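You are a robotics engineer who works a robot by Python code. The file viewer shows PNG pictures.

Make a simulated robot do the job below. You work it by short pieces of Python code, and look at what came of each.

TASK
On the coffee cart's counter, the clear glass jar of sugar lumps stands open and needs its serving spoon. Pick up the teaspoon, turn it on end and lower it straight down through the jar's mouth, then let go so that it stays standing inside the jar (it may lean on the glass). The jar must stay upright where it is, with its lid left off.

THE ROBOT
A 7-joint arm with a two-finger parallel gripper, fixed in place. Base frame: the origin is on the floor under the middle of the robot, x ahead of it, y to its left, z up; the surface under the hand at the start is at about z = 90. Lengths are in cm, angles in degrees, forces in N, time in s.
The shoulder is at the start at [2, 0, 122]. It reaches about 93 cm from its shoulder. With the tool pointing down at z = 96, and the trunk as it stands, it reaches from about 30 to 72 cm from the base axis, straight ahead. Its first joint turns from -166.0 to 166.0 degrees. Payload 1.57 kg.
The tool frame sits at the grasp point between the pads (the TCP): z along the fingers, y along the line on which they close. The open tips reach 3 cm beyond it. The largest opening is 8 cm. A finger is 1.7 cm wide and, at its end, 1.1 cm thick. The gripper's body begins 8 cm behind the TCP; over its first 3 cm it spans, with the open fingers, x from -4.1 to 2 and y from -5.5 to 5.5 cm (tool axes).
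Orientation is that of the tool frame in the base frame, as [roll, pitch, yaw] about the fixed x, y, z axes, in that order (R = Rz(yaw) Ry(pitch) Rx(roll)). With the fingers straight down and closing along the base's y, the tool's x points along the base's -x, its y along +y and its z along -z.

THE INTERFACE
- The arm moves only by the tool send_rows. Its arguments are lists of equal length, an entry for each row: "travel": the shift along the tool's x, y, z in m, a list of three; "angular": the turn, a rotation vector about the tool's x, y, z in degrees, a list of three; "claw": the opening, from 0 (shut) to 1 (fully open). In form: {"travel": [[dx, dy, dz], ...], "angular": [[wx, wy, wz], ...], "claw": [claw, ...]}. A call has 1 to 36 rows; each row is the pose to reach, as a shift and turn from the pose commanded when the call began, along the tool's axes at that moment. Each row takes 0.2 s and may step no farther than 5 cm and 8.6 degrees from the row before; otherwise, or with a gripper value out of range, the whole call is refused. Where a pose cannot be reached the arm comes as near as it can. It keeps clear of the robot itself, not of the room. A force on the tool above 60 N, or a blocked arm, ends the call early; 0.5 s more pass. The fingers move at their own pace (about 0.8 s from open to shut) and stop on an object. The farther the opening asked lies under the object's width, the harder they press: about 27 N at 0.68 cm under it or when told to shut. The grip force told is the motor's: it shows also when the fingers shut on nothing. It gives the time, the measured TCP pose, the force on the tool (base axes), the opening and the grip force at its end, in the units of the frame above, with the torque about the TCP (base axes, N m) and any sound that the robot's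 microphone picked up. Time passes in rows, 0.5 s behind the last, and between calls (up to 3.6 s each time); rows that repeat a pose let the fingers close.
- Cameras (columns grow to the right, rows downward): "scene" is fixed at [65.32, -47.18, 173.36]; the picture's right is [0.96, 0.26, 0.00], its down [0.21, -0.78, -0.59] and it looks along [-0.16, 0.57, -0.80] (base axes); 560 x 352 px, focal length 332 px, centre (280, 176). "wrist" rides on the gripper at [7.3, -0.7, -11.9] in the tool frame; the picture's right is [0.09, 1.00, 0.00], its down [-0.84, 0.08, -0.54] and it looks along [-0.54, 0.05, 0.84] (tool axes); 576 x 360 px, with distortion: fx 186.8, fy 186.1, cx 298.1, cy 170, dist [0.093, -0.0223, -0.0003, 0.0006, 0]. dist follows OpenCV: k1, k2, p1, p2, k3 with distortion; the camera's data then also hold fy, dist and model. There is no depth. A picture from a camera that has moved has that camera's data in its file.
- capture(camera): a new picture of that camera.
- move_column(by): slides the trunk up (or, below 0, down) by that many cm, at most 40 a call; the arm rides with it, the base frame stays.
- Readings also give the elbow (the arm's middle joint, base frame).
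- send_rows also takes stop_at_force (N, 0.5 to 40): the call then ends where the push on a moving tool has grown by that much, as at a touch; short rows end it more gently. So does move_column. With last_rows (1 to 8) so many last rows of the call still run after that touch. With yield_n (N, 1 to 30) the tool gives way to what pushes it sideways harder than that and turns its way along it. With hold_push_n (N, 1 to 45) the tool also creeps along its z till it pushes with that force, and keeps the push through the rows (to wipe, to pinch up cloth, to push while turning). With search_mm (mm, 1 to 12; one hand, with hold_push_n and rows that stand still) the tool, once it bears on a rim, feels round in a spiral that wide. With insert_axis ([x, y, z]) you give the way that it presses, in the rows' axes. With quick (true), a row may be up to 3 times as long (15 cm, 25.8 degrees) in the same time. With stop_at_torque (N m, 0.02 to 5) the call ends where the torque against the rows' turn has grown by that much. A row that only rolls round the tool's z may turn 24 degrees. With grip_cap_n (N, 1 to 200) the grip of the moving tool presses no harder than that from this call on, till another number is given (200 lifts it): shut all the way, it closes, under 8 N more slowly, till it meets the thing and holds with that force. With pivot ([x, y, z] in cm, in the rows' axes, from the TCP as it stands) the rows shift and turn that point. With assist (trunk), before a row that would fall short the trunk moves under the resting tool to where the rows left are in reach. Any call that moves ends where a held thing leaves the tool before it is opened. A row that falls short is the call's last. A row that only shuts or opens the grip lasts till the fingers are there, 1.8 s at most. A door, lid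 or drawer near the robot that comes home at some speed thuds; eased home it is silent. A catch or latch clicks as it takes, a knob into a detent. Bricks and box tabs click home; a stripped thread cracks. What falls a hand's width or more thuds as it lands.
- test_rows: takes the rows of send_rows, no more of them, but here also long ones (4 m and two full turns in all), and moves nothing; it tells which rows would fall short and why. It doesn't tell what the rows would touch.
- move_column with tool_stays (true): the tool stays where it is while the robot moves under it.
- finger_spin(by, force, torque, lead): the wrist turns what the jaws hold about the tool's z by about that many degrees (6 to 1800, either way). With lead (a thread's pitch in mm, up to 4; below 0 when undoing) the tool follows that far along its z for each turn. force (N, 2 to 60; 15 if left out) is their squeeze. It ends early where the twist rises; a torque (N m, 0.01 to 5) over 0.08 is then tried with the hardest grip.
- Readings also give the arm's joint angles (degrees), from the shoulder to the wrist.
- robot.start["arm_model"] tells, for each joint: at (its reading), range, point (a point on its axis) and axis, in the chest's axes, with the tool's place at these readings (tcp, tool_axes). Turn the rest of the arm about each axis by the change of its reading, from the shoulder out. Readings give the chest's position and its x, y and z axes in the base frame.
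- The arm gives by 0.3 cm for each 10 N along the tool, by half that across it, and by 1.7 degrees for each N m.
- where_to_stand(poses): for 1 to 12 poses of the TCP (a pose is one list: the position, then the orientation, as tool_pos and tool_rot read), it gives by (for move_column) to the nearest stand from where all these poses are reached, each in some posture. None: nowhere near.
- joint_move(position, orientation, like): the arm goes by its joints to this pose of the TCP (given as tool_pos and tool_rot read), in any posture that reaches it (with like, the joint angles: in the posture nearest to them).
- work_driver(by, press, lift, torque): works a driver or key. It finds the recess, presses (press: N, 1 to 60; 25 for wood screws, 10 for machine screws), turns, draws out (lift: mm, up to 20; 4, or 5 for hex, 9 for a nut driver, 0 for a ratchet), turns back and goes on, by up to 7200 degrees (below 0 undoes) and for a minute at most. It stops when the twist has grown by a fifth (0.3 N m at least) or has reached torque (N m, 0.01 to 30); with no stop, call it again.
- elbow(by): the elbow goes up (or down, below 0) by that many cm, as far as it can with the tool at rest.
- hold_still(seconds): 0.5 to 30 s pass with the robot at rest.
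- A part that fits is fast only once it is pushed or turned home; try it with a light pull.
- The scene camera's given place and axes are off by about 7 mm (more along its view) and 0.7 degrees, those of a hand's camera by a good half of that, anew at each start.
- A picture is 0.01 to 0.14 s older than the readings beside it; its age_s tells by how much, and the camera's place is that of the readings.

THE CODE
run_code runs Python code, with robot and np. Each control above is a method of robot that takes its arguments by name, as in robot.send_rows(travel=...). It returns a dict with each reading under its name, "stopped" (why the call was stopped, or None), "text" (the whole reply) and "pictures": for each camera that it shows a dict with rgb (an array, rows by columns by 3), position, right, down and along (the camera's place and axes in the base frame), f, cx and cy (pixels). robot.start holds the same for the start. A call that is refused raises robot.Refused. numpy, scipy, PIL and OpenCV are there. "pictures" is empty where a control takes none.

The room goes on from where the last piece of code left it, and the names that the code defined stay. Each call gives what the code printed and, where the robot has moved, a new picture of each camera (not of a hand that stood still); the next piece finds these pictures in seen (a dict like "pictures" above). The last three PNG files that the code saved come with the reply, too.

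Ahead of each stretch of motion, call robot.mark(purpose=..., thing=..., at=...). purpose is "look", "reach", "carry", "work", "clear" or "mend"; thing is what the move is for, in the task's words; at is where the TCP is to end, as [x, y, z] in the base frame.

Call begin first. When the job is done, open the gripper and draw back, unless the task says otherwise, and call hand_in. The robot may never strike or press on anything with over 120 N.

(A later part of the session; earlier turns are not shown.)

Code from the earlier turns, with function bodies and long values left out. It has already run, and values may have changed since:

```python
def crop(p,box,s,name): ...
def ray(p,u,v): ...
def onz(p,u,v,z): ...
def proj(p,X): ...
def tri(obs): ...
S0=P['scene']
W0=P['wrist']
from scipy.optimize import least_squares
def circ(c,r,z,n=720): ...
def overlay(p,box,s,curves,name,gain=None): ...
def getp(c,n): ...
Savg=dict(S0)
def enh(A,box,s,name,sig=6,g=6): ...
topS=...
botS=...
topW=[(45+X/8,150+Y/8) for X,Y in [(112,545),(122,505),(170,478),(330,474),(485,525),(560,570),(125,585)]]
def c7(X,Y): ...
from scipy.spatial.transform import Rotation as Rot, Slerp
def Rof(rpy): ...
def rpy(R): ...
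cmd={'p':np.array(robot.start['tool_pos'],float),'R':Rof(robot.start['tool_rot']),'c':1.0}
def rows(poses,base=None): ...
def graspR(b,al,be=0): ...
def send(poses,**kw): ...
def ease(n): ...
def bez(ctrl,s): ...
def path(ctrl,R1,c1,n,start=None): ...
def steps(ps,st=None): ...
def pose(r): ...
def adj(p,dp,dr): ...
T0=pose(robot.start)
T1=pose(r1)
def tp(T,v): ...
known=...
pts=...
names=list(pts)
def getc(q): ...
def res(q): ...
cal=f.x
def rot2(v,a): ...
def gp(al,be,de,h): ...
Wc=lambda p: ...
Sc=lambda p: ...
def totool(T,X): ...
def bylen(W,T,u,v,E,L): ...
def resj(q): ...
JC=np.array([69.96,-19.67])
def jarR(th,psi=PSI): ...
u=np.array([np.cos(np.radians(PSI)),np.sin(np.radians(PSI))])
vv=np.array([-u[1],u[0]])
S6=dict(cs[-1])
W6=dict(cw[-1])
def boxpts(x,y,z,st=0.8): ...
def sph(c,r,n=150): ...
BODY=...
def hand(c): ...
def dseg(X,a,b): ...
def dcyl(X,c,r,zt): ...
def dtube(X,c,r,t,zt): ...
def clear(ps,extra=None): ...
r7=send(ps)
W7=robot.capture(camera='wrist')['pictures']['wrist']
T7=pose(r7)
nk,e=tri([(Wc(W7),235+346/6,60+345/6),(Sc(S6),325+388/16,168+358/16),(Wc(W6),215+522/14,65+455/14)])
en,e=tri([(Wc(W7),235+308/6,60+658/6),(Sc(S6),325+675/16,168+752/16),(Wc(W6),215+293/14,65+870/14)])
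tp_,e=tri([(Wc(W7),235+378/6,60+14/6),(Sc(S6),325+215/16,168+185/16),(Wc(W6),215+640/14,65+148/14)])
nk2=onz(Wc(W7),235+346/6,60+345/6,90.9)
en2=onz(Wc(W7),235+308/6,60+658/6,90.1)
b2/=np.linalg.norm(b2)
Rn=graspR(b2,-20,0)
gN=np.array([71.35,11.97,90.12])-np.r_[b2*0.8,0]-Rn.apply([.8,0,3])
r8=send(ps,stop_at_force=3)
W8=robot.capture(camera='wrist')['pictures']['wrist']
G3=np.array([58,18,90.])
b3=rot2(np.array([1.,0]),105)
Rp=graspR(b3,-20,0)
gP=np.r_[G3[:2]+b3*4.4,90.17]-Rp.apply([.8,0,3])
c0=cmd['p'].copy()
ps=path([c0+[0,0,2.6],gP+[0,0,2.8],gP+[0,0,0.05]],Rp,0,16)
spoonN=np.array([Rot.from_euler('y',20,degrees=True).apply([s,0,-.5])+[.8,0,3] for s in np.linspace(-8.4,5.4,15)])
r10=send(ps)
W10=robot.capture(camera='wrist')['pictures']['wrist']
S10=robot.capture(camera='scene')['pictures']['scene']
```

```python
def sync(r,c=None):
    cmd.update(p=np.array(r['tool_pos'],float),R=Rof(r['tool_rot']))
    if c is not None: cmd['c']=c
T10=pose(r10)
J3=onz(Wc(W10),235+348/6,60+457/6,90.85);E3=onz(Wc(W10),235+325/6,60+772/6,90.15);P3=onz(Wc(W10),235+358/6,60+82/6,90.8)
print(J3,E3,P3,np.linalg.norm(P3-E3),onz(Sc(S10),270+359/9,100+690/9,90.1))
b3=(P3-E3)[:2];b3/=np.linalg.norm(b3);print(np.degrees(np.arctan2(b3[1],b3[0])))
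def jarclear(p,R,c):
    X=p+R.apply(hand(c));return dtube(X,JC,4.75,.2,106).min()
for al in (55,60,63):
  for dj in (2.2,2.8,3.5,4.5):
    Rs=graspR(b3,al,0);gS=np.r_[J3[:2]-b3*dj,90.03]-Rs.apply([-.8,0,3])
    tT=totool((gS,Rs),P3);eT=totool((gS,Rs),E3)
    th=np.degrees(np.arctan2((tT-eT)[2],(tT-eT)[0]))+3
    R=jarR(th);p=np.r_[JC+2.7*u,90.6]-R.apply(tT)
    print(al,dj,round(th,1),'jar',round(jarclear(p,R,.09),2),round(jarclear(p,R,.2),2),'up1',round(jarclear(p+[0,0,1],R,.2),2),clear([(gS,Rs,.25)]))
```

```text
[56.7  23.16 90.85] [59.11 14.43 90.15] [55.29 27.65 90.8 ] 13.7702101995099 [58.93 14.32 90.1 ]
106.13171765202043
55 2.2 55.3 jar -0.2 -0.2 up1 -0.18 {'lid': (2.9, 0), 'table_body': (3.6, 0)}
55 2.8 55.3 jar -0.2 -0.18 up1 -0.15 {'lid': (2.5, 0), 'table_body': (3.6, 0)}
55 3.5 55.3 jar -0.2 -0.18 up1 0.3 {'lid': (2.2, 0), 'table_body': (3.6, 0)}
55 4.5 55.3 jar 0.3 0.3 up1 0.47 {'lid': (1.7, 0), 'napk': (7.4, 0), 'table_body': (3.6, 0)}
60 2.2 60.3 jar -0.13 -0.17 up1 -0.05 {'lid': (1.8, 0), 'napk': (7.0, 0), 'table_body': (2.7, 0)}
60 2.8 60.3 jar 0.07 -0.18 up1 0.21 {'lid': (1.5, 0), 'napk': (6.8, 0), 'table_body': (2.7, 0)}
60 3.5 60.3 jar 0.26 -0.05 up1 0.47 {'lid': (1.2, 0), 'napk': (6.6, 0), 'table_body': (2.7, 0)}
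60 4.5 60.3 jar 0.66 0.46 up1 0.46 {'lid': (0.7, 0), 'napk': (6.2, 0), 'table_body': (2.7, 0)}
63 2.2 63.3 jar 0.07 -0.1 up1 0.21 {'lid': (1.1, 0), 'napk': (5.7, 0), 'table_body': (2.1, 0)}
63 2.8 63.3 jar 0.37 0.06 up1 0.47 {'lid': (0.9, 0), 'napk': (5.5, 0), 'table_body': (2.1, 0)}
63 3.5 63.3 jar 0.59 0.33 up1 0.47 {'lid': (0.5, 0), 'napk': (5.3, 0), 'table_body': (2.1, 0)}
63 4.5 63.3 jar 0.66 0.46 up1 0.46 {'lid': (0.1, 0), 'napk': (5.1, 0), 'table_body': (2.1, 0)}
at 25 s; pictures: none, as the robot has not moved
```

```python
print('lid top',tri([(Sc(S6),304.7,207.3),(Wc(W6),157.5,48.5)]))
def hand(c):
    w=c*4
    return np.vstack([BODY,boxpts((-.85,.85),(-w-1.15,w+1.15),(0.6,3),.3),boxpts((-1.0,1.0),(-w-1.7,w+1.7),(-5.8,0.6),.3),boxpts((-1.4,1.4),(-w-2.2,w+2.2),(-8,-5.8),.4)])
sync(r10,0.056)
AL2=60;DJ=3.5
Rs=graspR(b3,AL2,0)
gS=np.r_[J3[:2]-b3*DJ,90.03]-Rs.apply([-.8,0,3])
tip0=tp((cmd['p'],cmd['R']),[0,0,3]);tip1=tp((gS+[0,0,0.9],Rs),[0,0,3])
ps=[(cmd['p'].copy(),cmd['R'],c) for c in (0.16,0.26)]
sl=Slerp([0,1],Rot.concatenate([cmd['R'],Rs]))
for s in np.clip(ease(17),0,1):
    R=sl(s);t=bez([tip0,tip0+[0,0,2.2],tip1+[0,0,1],tip1],s);ps.append((t-R.apply([0,0,3]),R,0.3))
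print(steps(ps),clear(ps),[round((p+R.apply(hand(c)))[:,2].min(),2) for p,R,c in ps])
tr=robot.test_rows(**rows(ps))['text'];print(tr);assert 'every row' in tr
robot.mark(purpose='mend',thing='teaspoon',at=gS.round(1).tolist())
r11=send(ps)
W11=robot.capture(camera='wrist')['pictures']['wrist'];S11=robot.capture(camera='scene')['pictures']['scene']
crop(W11,(235,50,355,230),6,'a.png');crop(S11,(260,120,380,240),8,'b.png')
```

```text
lid top (array([59.63,  2.11, 91.56]), [0.24, 0.24])
(np.float64(0.6021898098999826), np.float64(7.372623910777927)) {'cream_noz': (7.1, 12), 'cup': (4.0, 1), 'lid': (1.9, 18), 'napk': (7.3, 18), 'table_body': (3.6, 18)} [np.float64(90.06), np.float64(90.06), np.float64(90.12), np.float64(90.31), np.float64(90.6), np.float64(90.96), np.float64(91.35), np.float64(91.67), np.float64(91.81), np.float64(91.88), np.float64(91.87), np.float64(91.79), np.float64(91.66), np.float64(91.49), np.float64(91.31), np.float64(91.14), np.float64(91.0), np.float64(90.92), np.float64(90.89)]
every row is in reach
t: 29.2
tool_pos: [58.36, 17.56, 93.3]
tool_rot: [-179.8, -60.0, 105.7]
ft_force: [-0.2, -0.3, 0.2]
torque: [-0.03, 0.01, -0.01]
gripper_width: 2.43
gripper_force: 0.0
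joint angles: [11.2, 78.6, 20.3, 59.9, 37.8, 71.2, 49.4]
elbow: [37.38, -5.94, 126.13]
joints allow a turn about the tool's z of: [130.0, -260.0]
trunk travel left (down, up): [-40.0, 8.0]
chest position: [-0.04, 0.05, 122.0]
chest axes: [[1.0, 0.0, -0.0001], [0.0, 1.0, 0.0001], [0.0001, -0.0001, 1.0]]
at 29 s; pictures: scene, wrist, a.png, b.png
```

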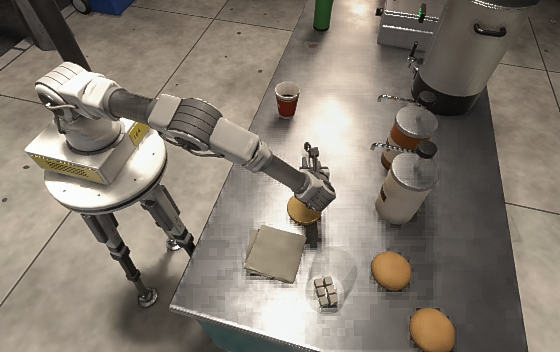

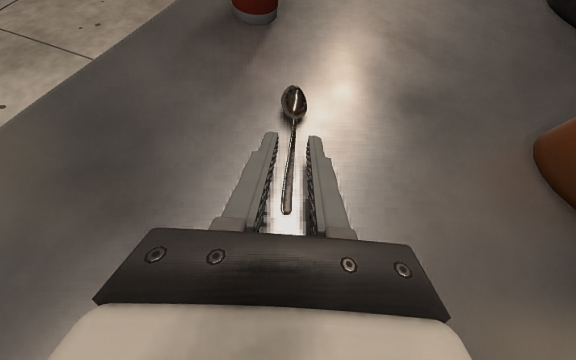

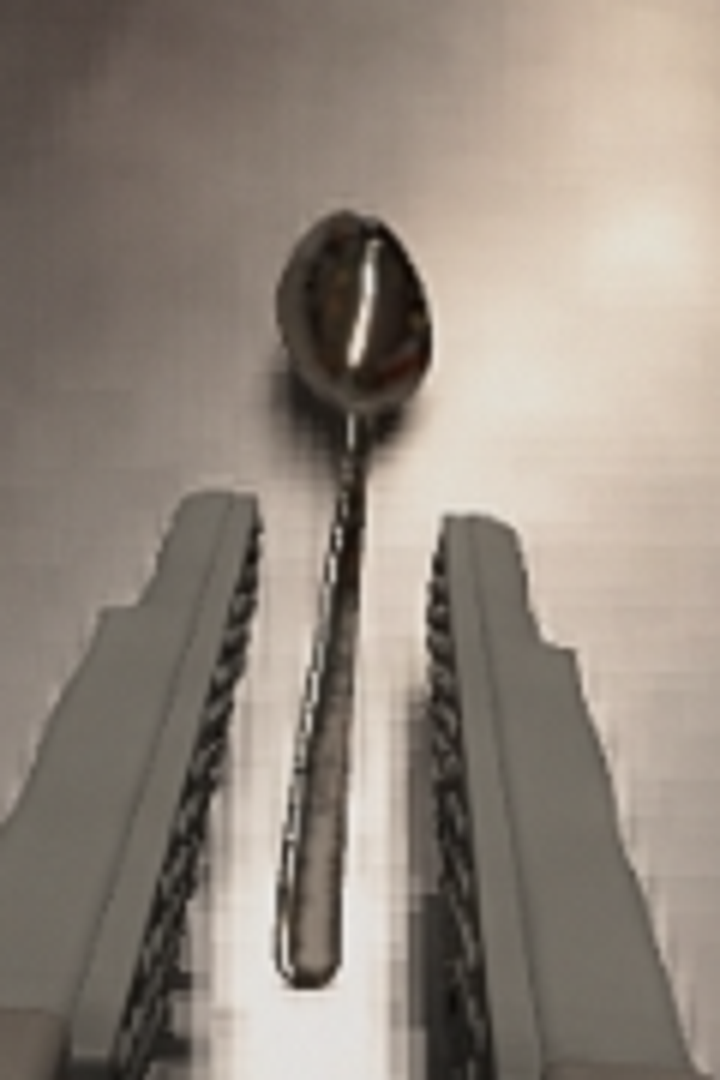

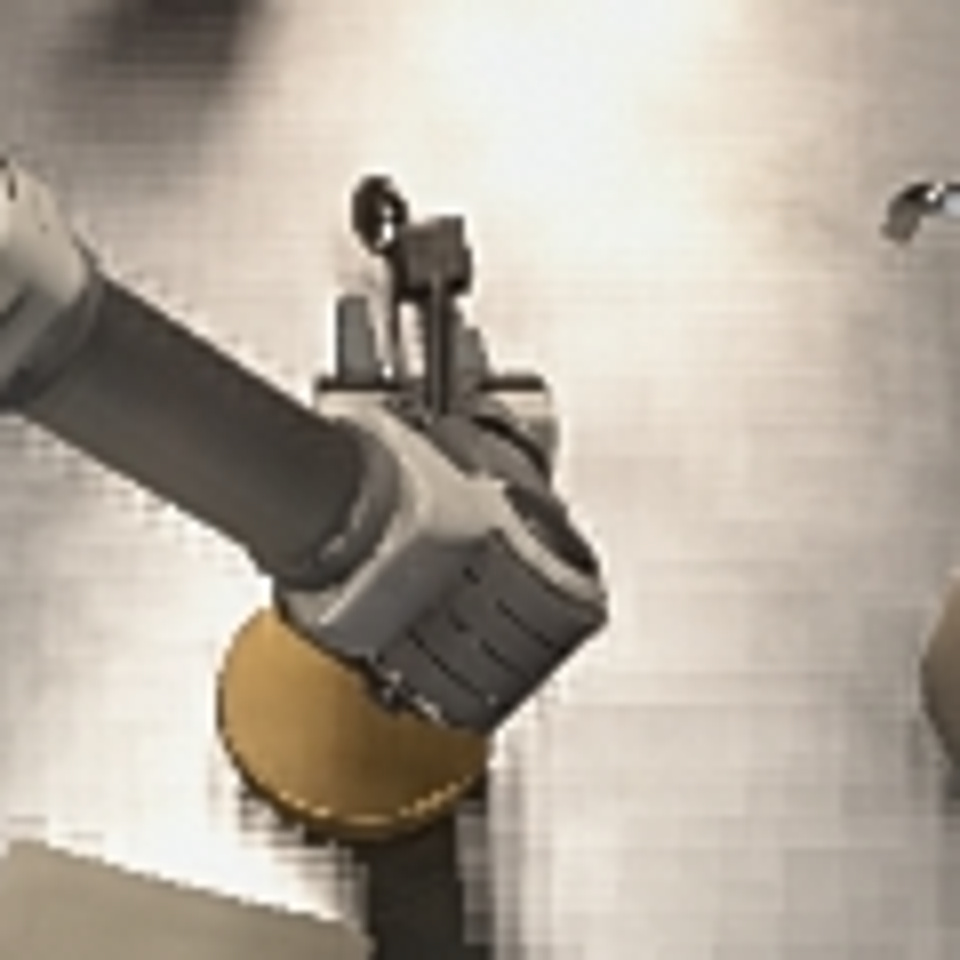

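```python
T11=pose(r11)
J4=onz(Wc(W11),235+356/6,50+412/6,90.85);E4=onz(Wc(W11),235+306/6,50+988/6,90.15);P4=onz(Wc(W11),235+350/6,50+210/6,90.8)
print(J4,E4,P4,np.linalg.norm(P4-E4));print('tool',totool(T11,J4),totool(T11,E4),totool(T11,P4));print('corner',tp(T11,[-.8,0,3]))
p0=cmd['p'].copy()
dz=np.r_[0.2,0.42,0.6,np.arange(0.7,1.35,0.1)]
ps=[(p0+[0,0,-d],Rs,0.24) for d in dz]
robot.mark(purpose='mend',thing='teaspoon',at=gS.round(1).tolist())
r12=send(ps,stop_at_force=3)
T12=pose(r12);print('corner',tp(T12,[-.8,0,3]))
W12=robot.capture(camera='wrist')['pictures']['wrist'];crop(W12,(235,50,355,230),6,'a.png')
```

```text
[56.64 23.4  90.85] [59.11 14.4  90.15] [54.99 27.84 90.8 ] 14.071642339579954
tool [ 0.92 -0.05  6.5 ] [-4.35 -0.13 -1.23] [ 3.24 -0.42 10.61]
corner [57.76 19.67 91.11]
t: 31.7
tool_pos: [58.21, 17.58, 92.26]
tool_rot: [-179.8, -60.0, 105.7]
ft_force: [0.1, 0.2, 0.1]
torque: [0.02, -0.01, -0.05]
gripper_width: 1.92
gripper_force: 0.2
joint angles: [11.0, 79.9, 20.2, 58.9, 37.8, 71.1, 49.0]
elbow: [37.44, -5.56, 125.22]
joints allow a turn about the tool's z of: [130.0, -260.0]
trunk travel left (down, up): [-40.0, 8.0]
chest position: [-0.05, 0.06, 122.0]
chest axes: [[1.0, 0.0, 0.0], [0.0, 1.0, 0.0], [0.0, 0.0, 1.0]]
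stopped in row 10: the force on the tool changed by as much as was asked; the commanded pose now lies on the row's line, as far along as the tool got
corner [57.61 19.69 90.07]
at 32 s; pictures: scene, wrist, a.png
```

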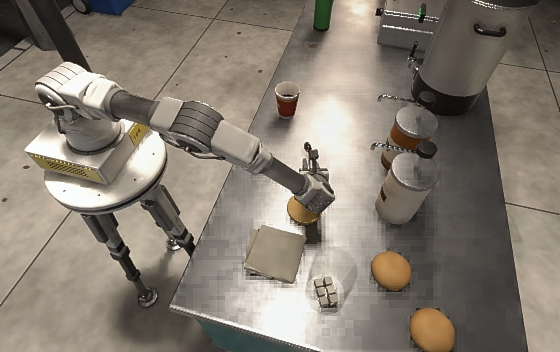

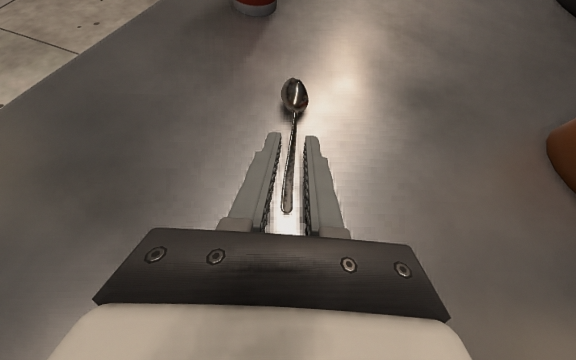

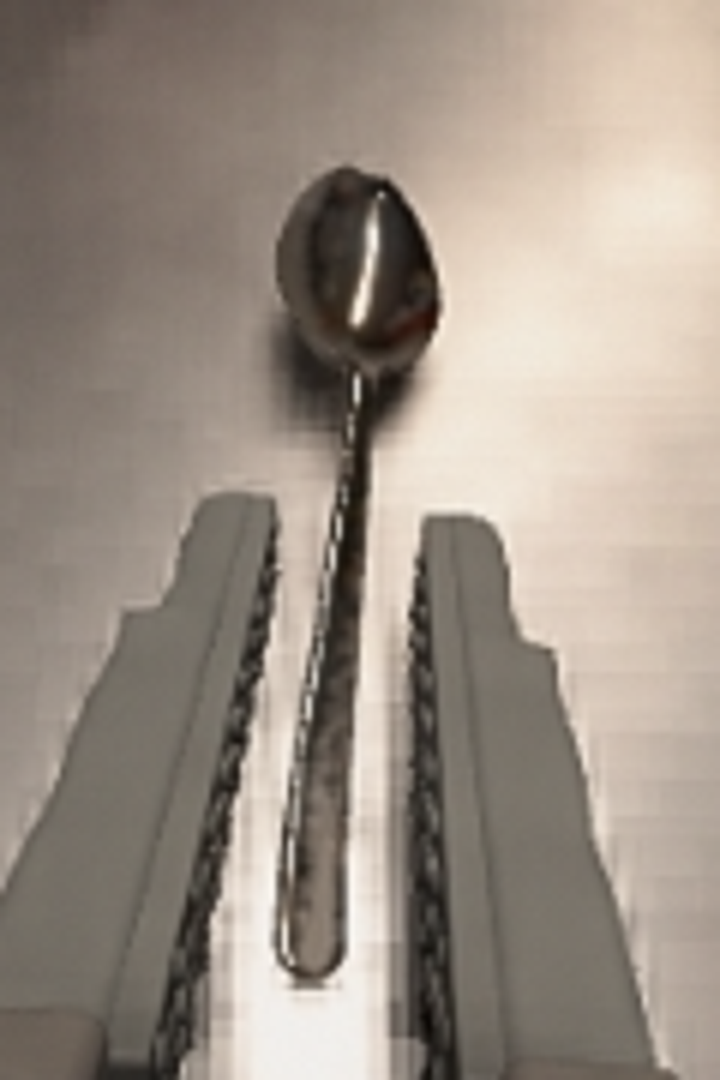

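```python
cmd['R']=Rs
p1=cmd['p']+[0,0,-0.05]
r13=send([(p1,Rs,c) for c in (0.16,0.08,0,0,0)])
W13=robot.capture(camera='wrist')['pictures']['wrist'];crop(W13,(235,50,355,230),6,'a.png')
if 0.35<r13['gripper_width']<0.9:
    up=cmd['p']+[0,0,3]
    robot.mark(purpose='carry',thing='teaspoon',at=up.round(1).tolist())
    r14=send(path([up],Rs,0,5))
    W14=robot.capture(camera='wrist')['pictures']['wrist'];crop(W14,(235,50,355,230),6,'b.png')
```

```text
t: 33.2
tool_pos: [58.23, 17.55, 92.25]
tool_rot: [180.0, -60.2, 105.9]
ft_force: [-0.5, -0.4, 2.1]
mean force: [-0.1, -0.17, 3.1]
torque: [-0.01, 0.04, 0.08]
gripper_width: 0.54
gripper_force: 27.2
joint angles: [11.0, 80.1, 20.2, 58.7, 37.8, 71.2, 48.9]
elbow: [37.59, -5.84, 125.06]
joints allow a turn about the tool's z of: [130.0, -260.0]
trunk travel left (down, up): [-40.0, 8.0]
chest position: [-0.07, 0.05, 122.0]
chest axes: [[1.0, 0.0, 0.0002], [0.0, 1.0, 0.0001], [-0.0002, -0.0001, 1.0]]
t: 34.6
tool_pos: [58.22, 17.54, 95.28]
tool_rot: [180.0, -60.1, 105.8]
ft_force: [0.2, 0.2, 0.7]
torque: [0.0, -0.03, -0.03]
gripper_width: 0.54
gripper_force: 27.4
joint angles: [11.5, 76.0, 20.5, 61.8, 38.1, 71.3, 50.0]
elbow: [37.07, -5.93, 127.52]
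joints allow a turn about the tool's z of: [130.0, -260.0]
trunk travel left (down, up): [-40.0, 8.0]
chest position: [-0.05, 0.06, 122.0]
chest axes: [[1.0, 0.0, 0.0], [0.0, 1.0, 0.0], [0.0, 0.0, 1.0]]
at 35 s; pictures: scene, wrist, a.png, b.png
```

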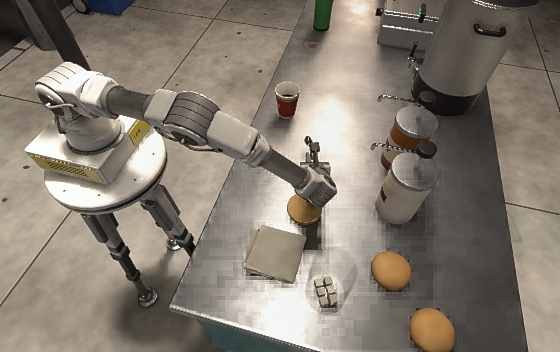

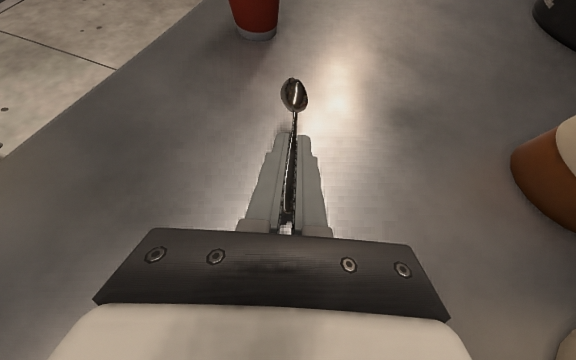

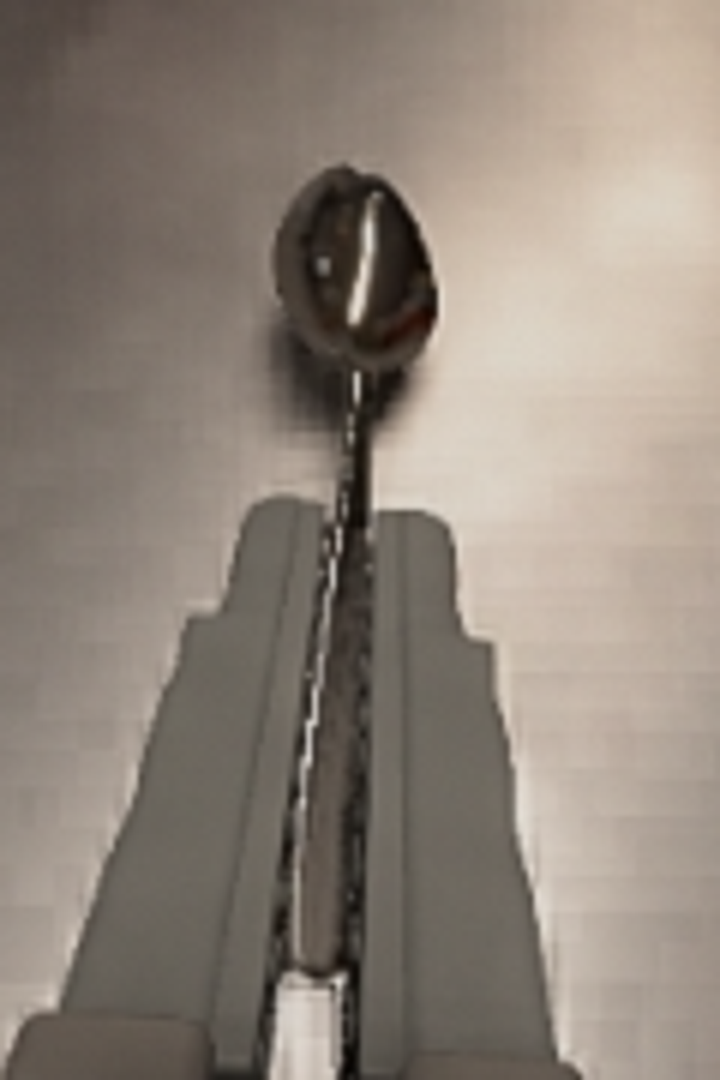

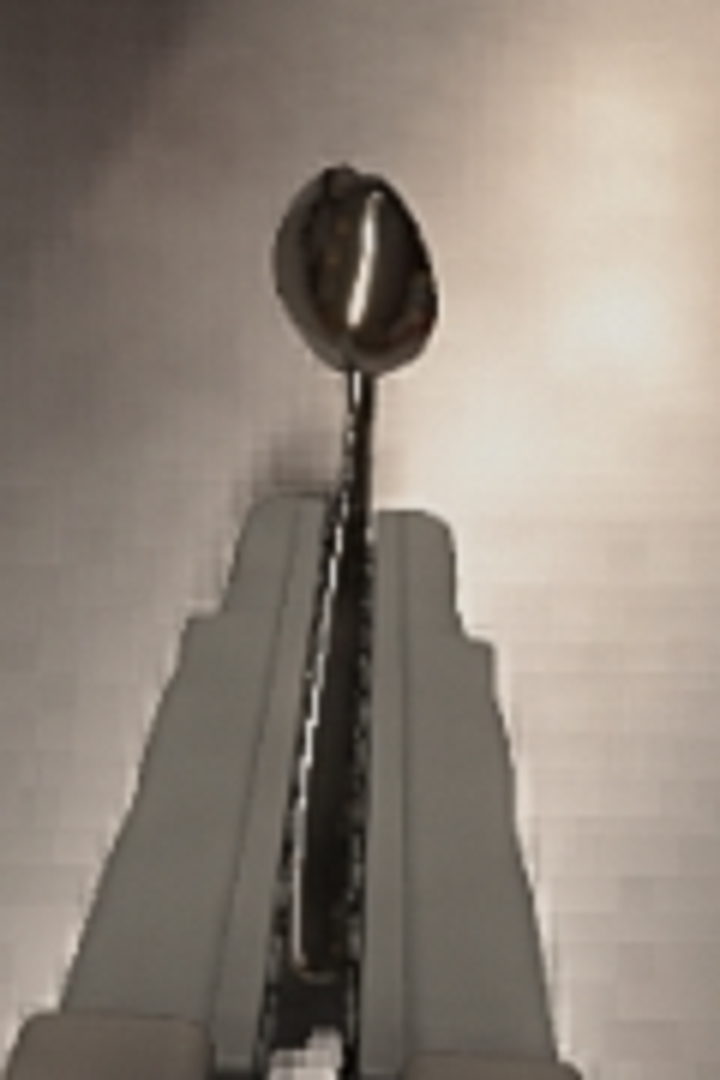

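```python
T13=pose(r13)
Et=totool(T13,onz(Wc(W13),235+313/6,50+975/6,90.17));Jt=totool(T13,onz(Wc(W13),235+360/6,50+372/6,90.95))
Pt=bylen(W13,T13,235+350/6,50+166/6,Et,13.8)[0];print(Et,Jt,Pt,tp(T13,Pt))
ax=Pt-Et;th0=np.degrees(np.arctan2(ax[2],ax[0]));print(th0,np.degrees(np.arctan2(ax[1],np.hypot(ax[0],ax[2]))))
spoonT=np.vstack([np.linspace(Et,Pt,20),sph(Pt-ax/13.8*2.2,1.5,40)])
Rj=jarR(th0+1)
over=np.r_[JC+2.2*u,108.8]-Rj.apply(Pt)
c0=cmd['p'].copy()
ps=path([c0+[0,-2,14],np.array([62,-10,122.5]),over],Rj,0,28)
print(over,steps(ps),clear(ps,spoonT))
for p,R,c in ps[::3]+[ps[-1]]:
    t=p+R.apply(Pt);w=p-22.5*R.apply([0,0,1])
    print(p,'tip',t,'jar',np.linalg.norm(t[:2]-JC).round(1),'wrist',w,np.linalg.norm(w-[2,0,122]).round(1))
Rb=jarR(th0+3);bot_=np.r_[JC+2.7*u,90.6]-Rb.apply(Pt)
print(bot_,jarclear(bot_,Rb,.07),jarclear(bot_,Rb,.17),robot.test_rows(**rows(ps+[(bot_,Rb,0)]))['text'])
```

```text
[-3.45  0.21 -1.84] [1.8  0.21 5.77] [ 4.07 -0.22  9.73] [55.16 27.55 90.95]
56.96911238555898 -1.756087810819309
[ 70.31 -19.26 119.2 ] (np.float64(3.122804128996079), np.float64(7.103961510753439)) {'cream_noz': (5.8, 8), 'jar': (3.2, 22), 'lid': (3.9, 0), 'table_body': (5.8, 0)}
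[58.21 17.56 95.34] tip [55.06 27.53 93.96] jar 49.5 wrist [ 63.64  -1.11 106.66] 63.5
[58.24 17.11 97.28] tip [54.62 26.82 95.32] jar 49.0 wrist [ 63.89  -0.82 109.64] 63.1
[ 58.46  15.31 101.27] tip [54.05 24.32 98.01] jar 46.8 wrist [ 64.18  -0.95 115.72] 62.5
[ 59.14  11.12 106.57] tip [ 54.15  18.86 101.42] jar 41.6 wrist [ 64.04  -2.61 123.71] 62.1
[ 60.52   4.46 112.05] tip [ 55.71  10.43 104.8 ] jar 33.3 wrist [ 63.17  -6.3  131.63] 62.2
[ 62.62  -3.41 116.46] tip [ 58.94   0.62 107.44] jar 23.1 wrist [ 61.79 -11.49 137.44] 62.8
[ 65.21 -10.59 119.  ] tip [ 63.3   -8.22 108.9 ] jar 13.2 wrist [ 60.5  -16.86 140.08] 63.5
[ 67.75 -15.7  119.71] tip [ 67.65 -14.43 109.24] jar 5.7 wrist [ 59.77 -21.14 140.03] 64.1
[ 69.62 -18.44 119.44] tip [ 70.8  -17.73 108.99] jar 2.1 wrist [ 59.58 -23.68 138.89] 64.5
[ 70.31 -19.26 119.2 ] tip [ 71.94 -18.71 108.8 ] jar 2.2 wrist [ 59.58 -24.49 138.28] 64.7
[ 70.31 -19.26 119.2 ] tip [ 71.94 -18.71 108.8 ] jar 2.2 wrist [ 59.58 -24.49 138.28] 64.7
[ 71.08 -18.88 101.06] 0.3914290480010967 0.17033678918253442 every row is in reach
at 35 s; pictures: scene, wrist
```

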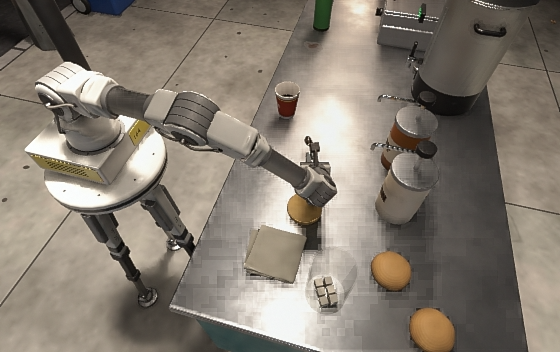

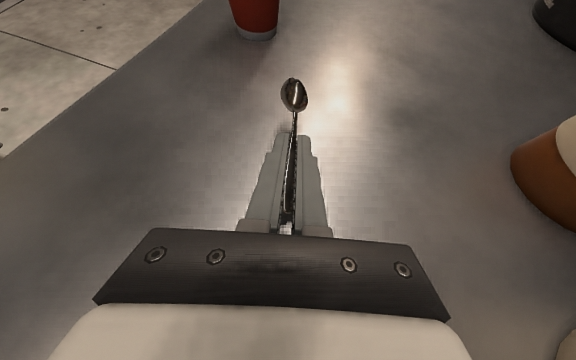

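```python
robot.mark(purpose='carry',thing='teaspoon',at=over.round(1).tolist())
r15=send(ps)
W15=robot.capture(camera='wrist')['pictures']['wrist'];S15=robot.capture(camera='scene')['pictures']['scene']
crop(W15,(220,0,370,230),5,'a.png');crop(S15,(260,170,390,330),7,'b.png')
```

```text
t: 40.5
tool_pos: [70.34, -19.23, 119.38]
tool_rot: [-179.8, 31.9, -154.2]
ft_force: [1.2, -0.6, 0.4]
torque: [0.0, 0.0, -0.03]
gripper_width: 0.54
gripper_force: 27.4
joint angles: [35.3, 49.3, 26.0, 57.9, 4.4, 53.1, -49.4]
elbow: [26.77, -15.65, 142.66]
joints allow a turn about the tool's z of: [240.0, -140.0]
trunk travel left (down, up): [-40.0, 8.0]
chest position: [-0.05, 0.06, 122.0]
chest axes: [[1.0, 0.0, 0.0], [0.0, 1.0, 0.0], [0.0, 0.0, 1.0]]
at 40 s; pictures: scene, wrist, a.png, b.png
```

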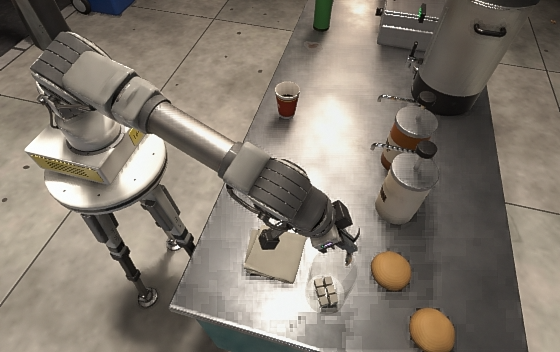

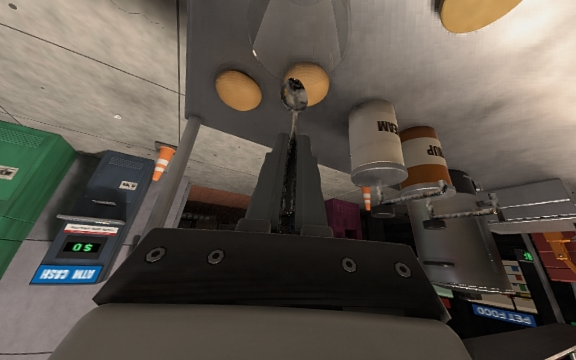

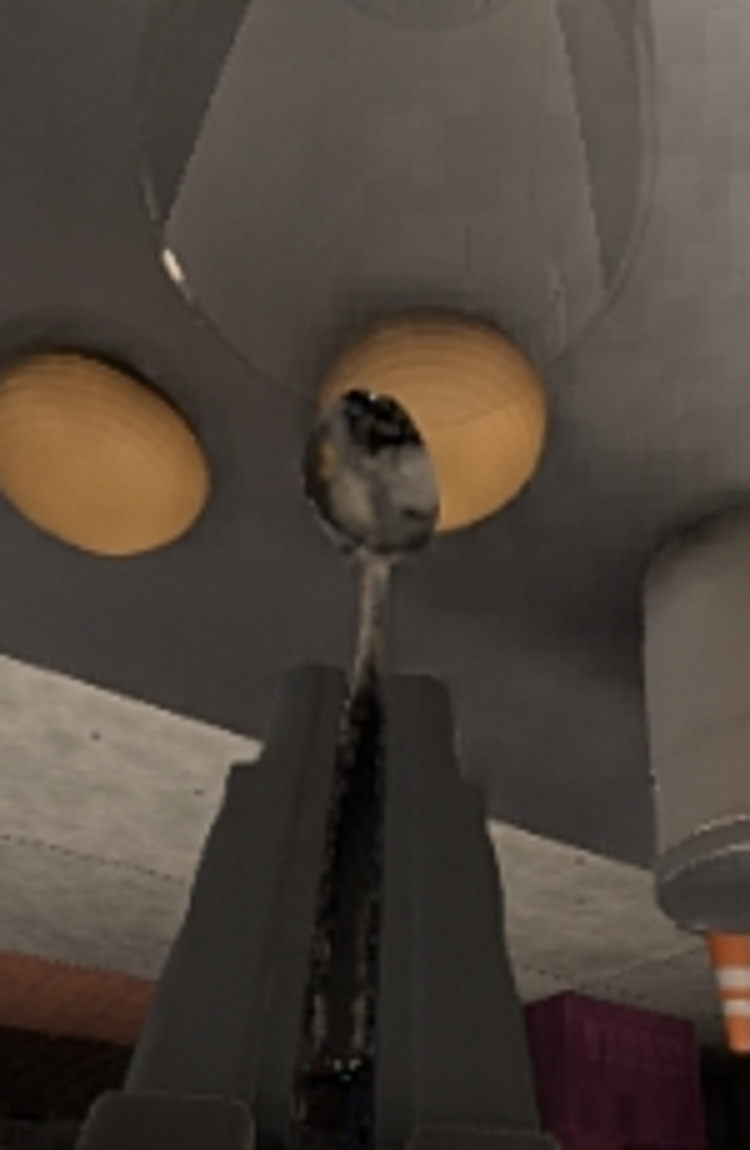

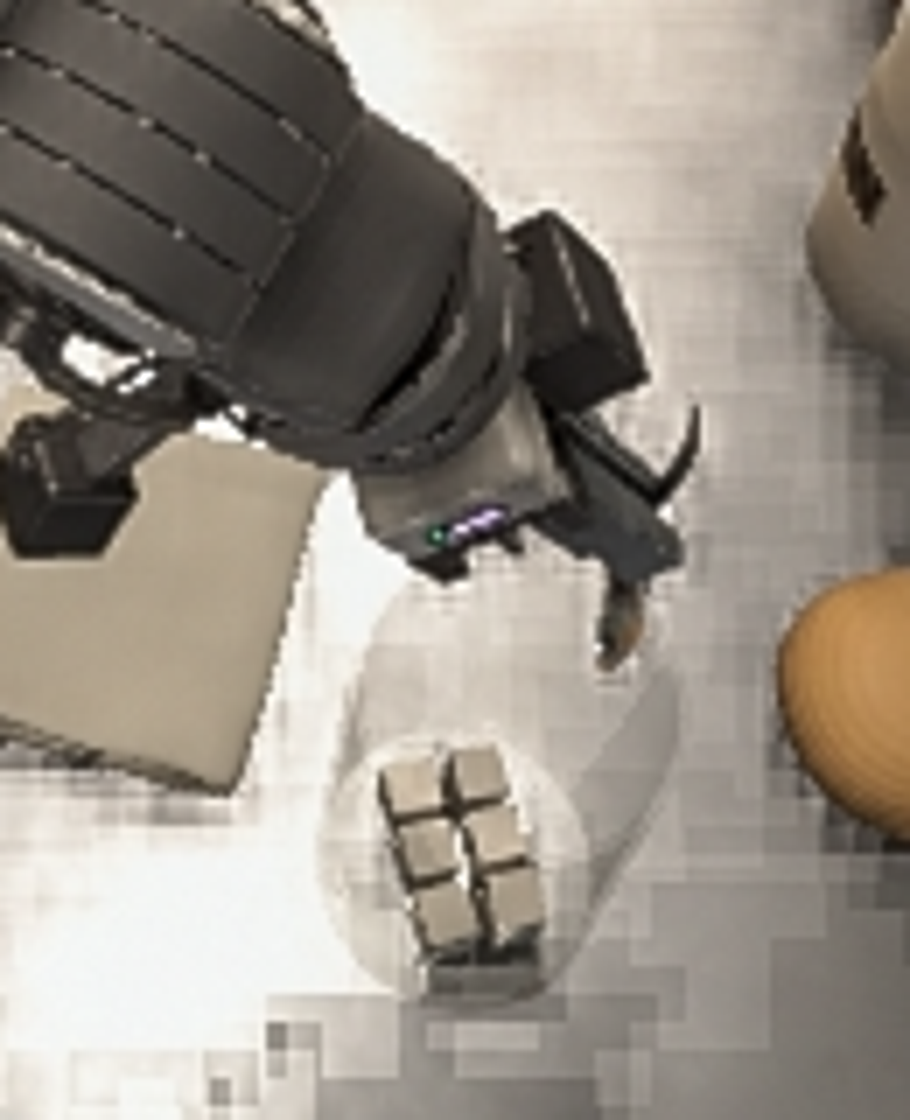

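```python
T15=pose(r15)
cw=[robot.capture(camera='wrist')['pictures']['wrist'] for i in range(6)]
B=np.mean([c['rgb'].astype(float) for c in cw],0);W15['rgb']=B.round().astype(np.uint8)
enh(B,(235,0,365,100),9,'a.png',2.5,12)
cur=[(circ(JC,4.93,106,60),(0,255,0)),(circ(JC,4.93,90.05,60),(255,0,0)),(tp(T15,np.array([Pt,Et,Jt,[-.85,0,3],[.85,0,3]])),(0,128,255))]
overlay(Wc(W15),(235,0,365,100),9,cur,'b.png');overlay(Sc(S15),(295,215,375,320),10,cur,'c.png')
tipw,e=tri([(Wc(W15),220+368/5,390/5),(Sc(S15),260+607/7,170+672/7)]);print(tipw,e,totool(T15,tipw),Pt)
endw,e=tri([(Wc(W15),220+340/5,1062/5),(Sc(S15),260+697/7,170+405/7)]);print(endw,e,totool(T15,endw),Et)
```

```text
[ 72.2  -19.08 108.46] [0.18, 0.18] [ 4.29 -0.64 10.19] [ 4.07 -0.22  9.73]
[ 71.87 -18.35 122.71] [0.19, 0.19] [-3.25  0.12 -1.9 ] [-3.45  0.21 -1.84]
at 40 s; pictures: a.png, b.png, c.png
```

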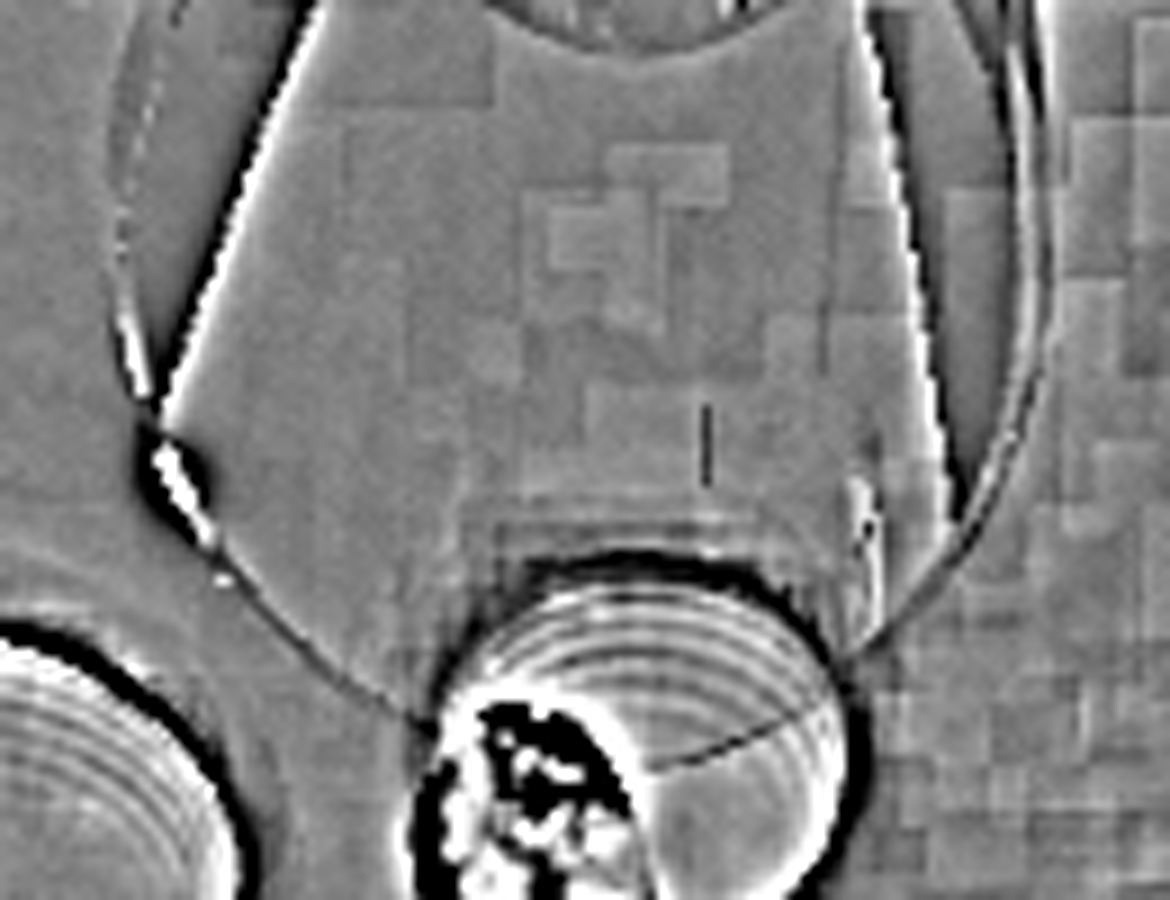

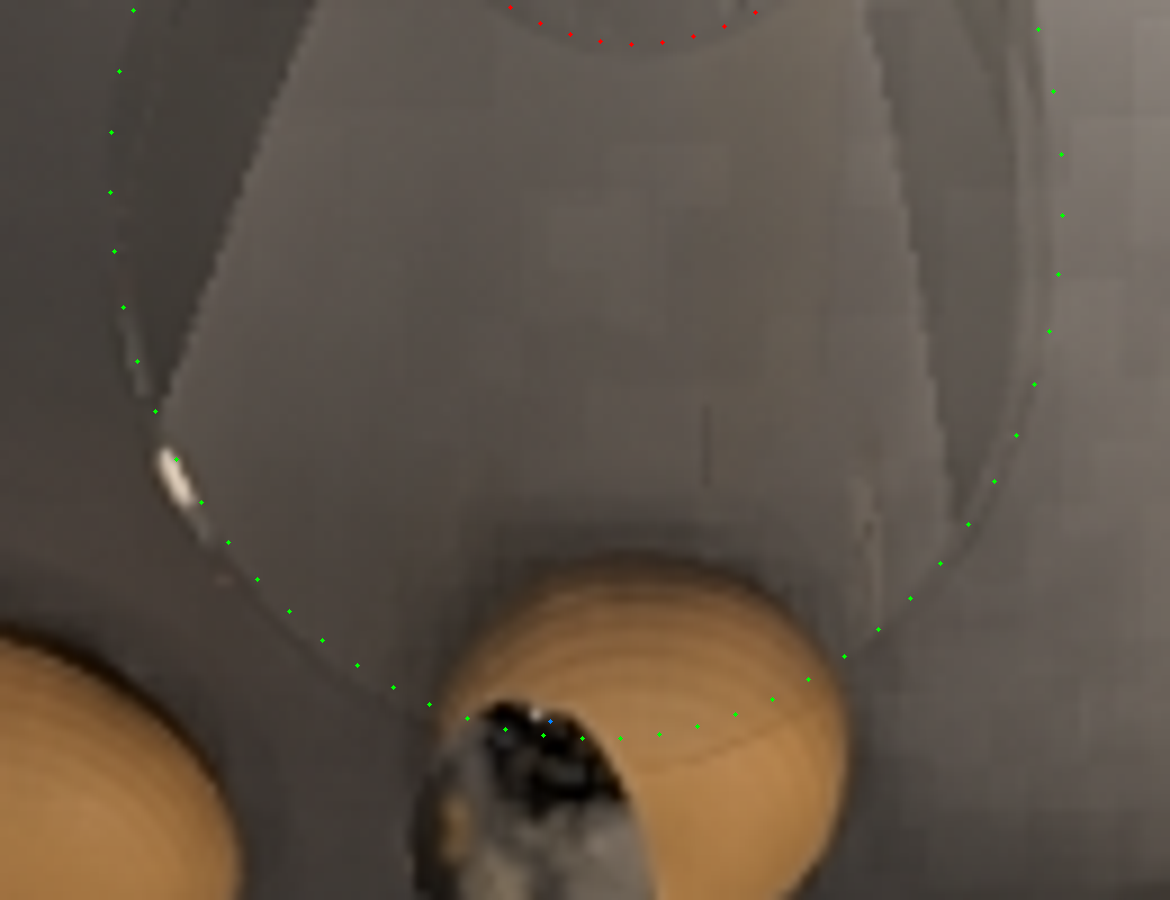

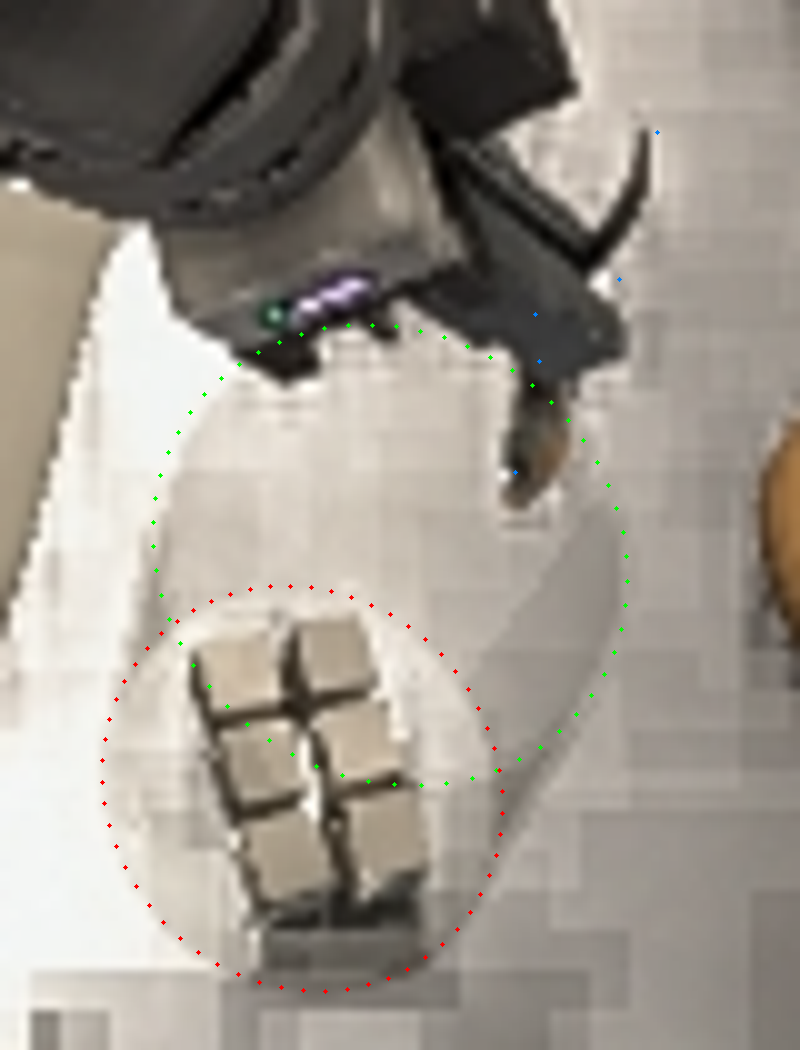

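```python
rim15=[(235+X/9,Y/9) for X,Y in [(108,200),(113,310),(150,450),(215,562),(310,660),(410,725),(660,775),(760,738),(880,642),(965,550),(1035,410),(1058,270),(1055,130)]]
bot15=[(235+X/9,Y/9) for X,Y in [(495,8),(560,43),(630,55),(710,40),(780,5)]]
rim6=[(X/7,90+Y/7) for X,Y in [(430,698),(690,868),(547,918),(90,700),(560,722)]]
bot6=[(X/7,90+Y/7) for X,Y in [(470,170),(560,163),(700,192),(830,258),(880,315)]]
sets=[('S',S0,topS,'t',1.0),('S',S0,botS,'b',1.0),('W',W0,topW,'t',.7),('W',W15,rim15,'t',.5),('W',W15,bot15,'b',.8),('W',W6,rim6,'t',1.),('W',W6,bot6,'b',1.)]
cross=[[('W',W15,220+368/5,390/5),('S',S15,260+607/7,170+672/7)],[('W',W15,220+340/5,1062/5),('S',S15,260+697/7,170+405/7)],
 [('W',W7,235+346/6,60+345/6),('S',S6,325+388/16,168+358/16),('W',W6,215+522/14,65+455/14)],
 [('W',W7,235+308/6,60+658/6),('S',S6,325+675/16,168+752/16),('W',W6,215+293/14,65+870/14)],
 [('W',W11,235+306/6,50+988/6),('W',W10,235+325/6,60+772/6),('S',S10,270+359/9,100+690/9)]]
Xc=np.array([tri([((Wc if k=='W' else Sc)(p),a,b) for k,p,a,b in o])[0] for o in cross])
n0=len(cal)
def cam(q,k,p): return adj(p,q[0:3],q[3:6]) if k=='S' else adj(p,q[6:9],q[9:12])
def dpoly(uv,a):
    A=uv[:-1];D=uv[1:]-A;t=np.clip(((a-A)*D).sum(1)/(D*D).sum(1),0,1);Q=A+t[:,None]*D;d=np.linalg.norm(Q-a,axis=1);i=d.argmin()
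    return d[i]*np.sign(D[i,0]*(a[1]-A[i,1])-D[i,1]*(a[0]-A[i,0]))
def res_b(q):
    C=getc(q);o=[q[0:3]/[.5,.5,.8],q[3:6]/.5,q[6:9]/.35,q[9:12]/.35,[q[12]/.1]]
    for c,X,uv,s in known:
        zt=(T0 if np.linalg.norm(X-T0[0])<10 else T1)[1].apply([0,0,1]);o.append((proj(C[c],X+zt*q[12])[0]-uv)/s)
    for n,X in zip(names,q[13:n0].reshape(-1,3)):
        for c,a,b in pts[n]: o.append((proj(C[c],X)[0]-[a,b])/.8)
    j=q[n0:n0+5]
    for k,p,pp,w,s in sets:
        uv=proj(cam(q,k,p),circ(j[:2],j[2] if w=='t' else j[4],j[3] if w=='t' else 90.1,361))
        o.append([dpoly(uv,np.array(a))/s for a in pp])
    for ob,X in zip(cross,q[n0+5:].reshape(-1,3)):
        for k,p,a,b in ob: o.append((proj(cam(q,k,p),X)[0]-[a,b])/1.)
    return np.concatenate(o)
fb=least_squares(res_b,np.r_[cal,JC,4.93,106,4.9,Xc.ravel()],loss='soft_l1');q=fb.x
sd=np.sqrt(np.diag(np.linalg.inv(fb.jac.T@fb.jac)))
print(q[:13],np.sqrt(np.mean(fb.fun**2)));print('jar',q[n0:n0+5],sd[n0:n0+5]);print(q[n0+5:].reshape(-1,3))
print(totool(T15,q[n0+5:n0+8]),totool(T15,q[n0+8:n0+11]))
j=q[n0:n0+5]
cur=[(circ(j[:2],j[2],j[3],60),(0,255,0)),(circ(j[:2],j[4],90.1,60),(255,0,0))]
overlay(cam(q,'W',W15),(235,0,365,100),8,cur,'a.png');overlay(cam(q,'S',Savg),(295,235,365,320),10,cur,'b.png');overlay(cam(q,'W',W6),(0,90,160,240),6,cur,'c.png')
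for X,Y in [(290,295),(612,232),(758,735),(437,805),(675,400),(705,550)]:
    L=onz(cam(q,'S',S0),300+X/20,265+Y/20,92.0);print(L,(L[:2]-j[:2])@u,(L[:2]-j[:2])@vv)
```

```text
[ 0.23  0.11  0.04  0.02  0.35 -0.22  0.54  0.24  0.22 -0.53 -0.3  -0.35
 -0.01] 0.6308763409953427
jar [ 70.2  -19.6    4.98 106.25   4.92] [0.11 0.08 0.03 0.1  0.05]
[[ 72.45 -18.87 108.28]
 [ 72.08 -18.35 122.65]
 [ 71.4   11.96  90.87]
 [ 77.7    5.41  90.19]
 [ 59.17  14.35  90.19]]
[ 4.12 -0.56 10.51] [-3.38  0.02 -1.74]
[ 66.97 -17.63  92.  ] -2.0426383144654157 3.1887452456975525
[ 70.67 -15.79  92.  ] 2.094700099642398 3.2175847331143044
[ 73.42 -21.34  92.  ] 2.125855480731444 -2.9752908101987257
[ 69.88 -23.15  92.  ] -1.8415548828021129 -3.0466826300954133
[ 71.78 -17.66  92.  ] 2.277124334021064 1.0550832612821541
[ 72.44 -19.36  92.  ] 2.1230226948491175 -0.7629493510745289
at 40 s; pictures: a.png, b.png, c.png
```

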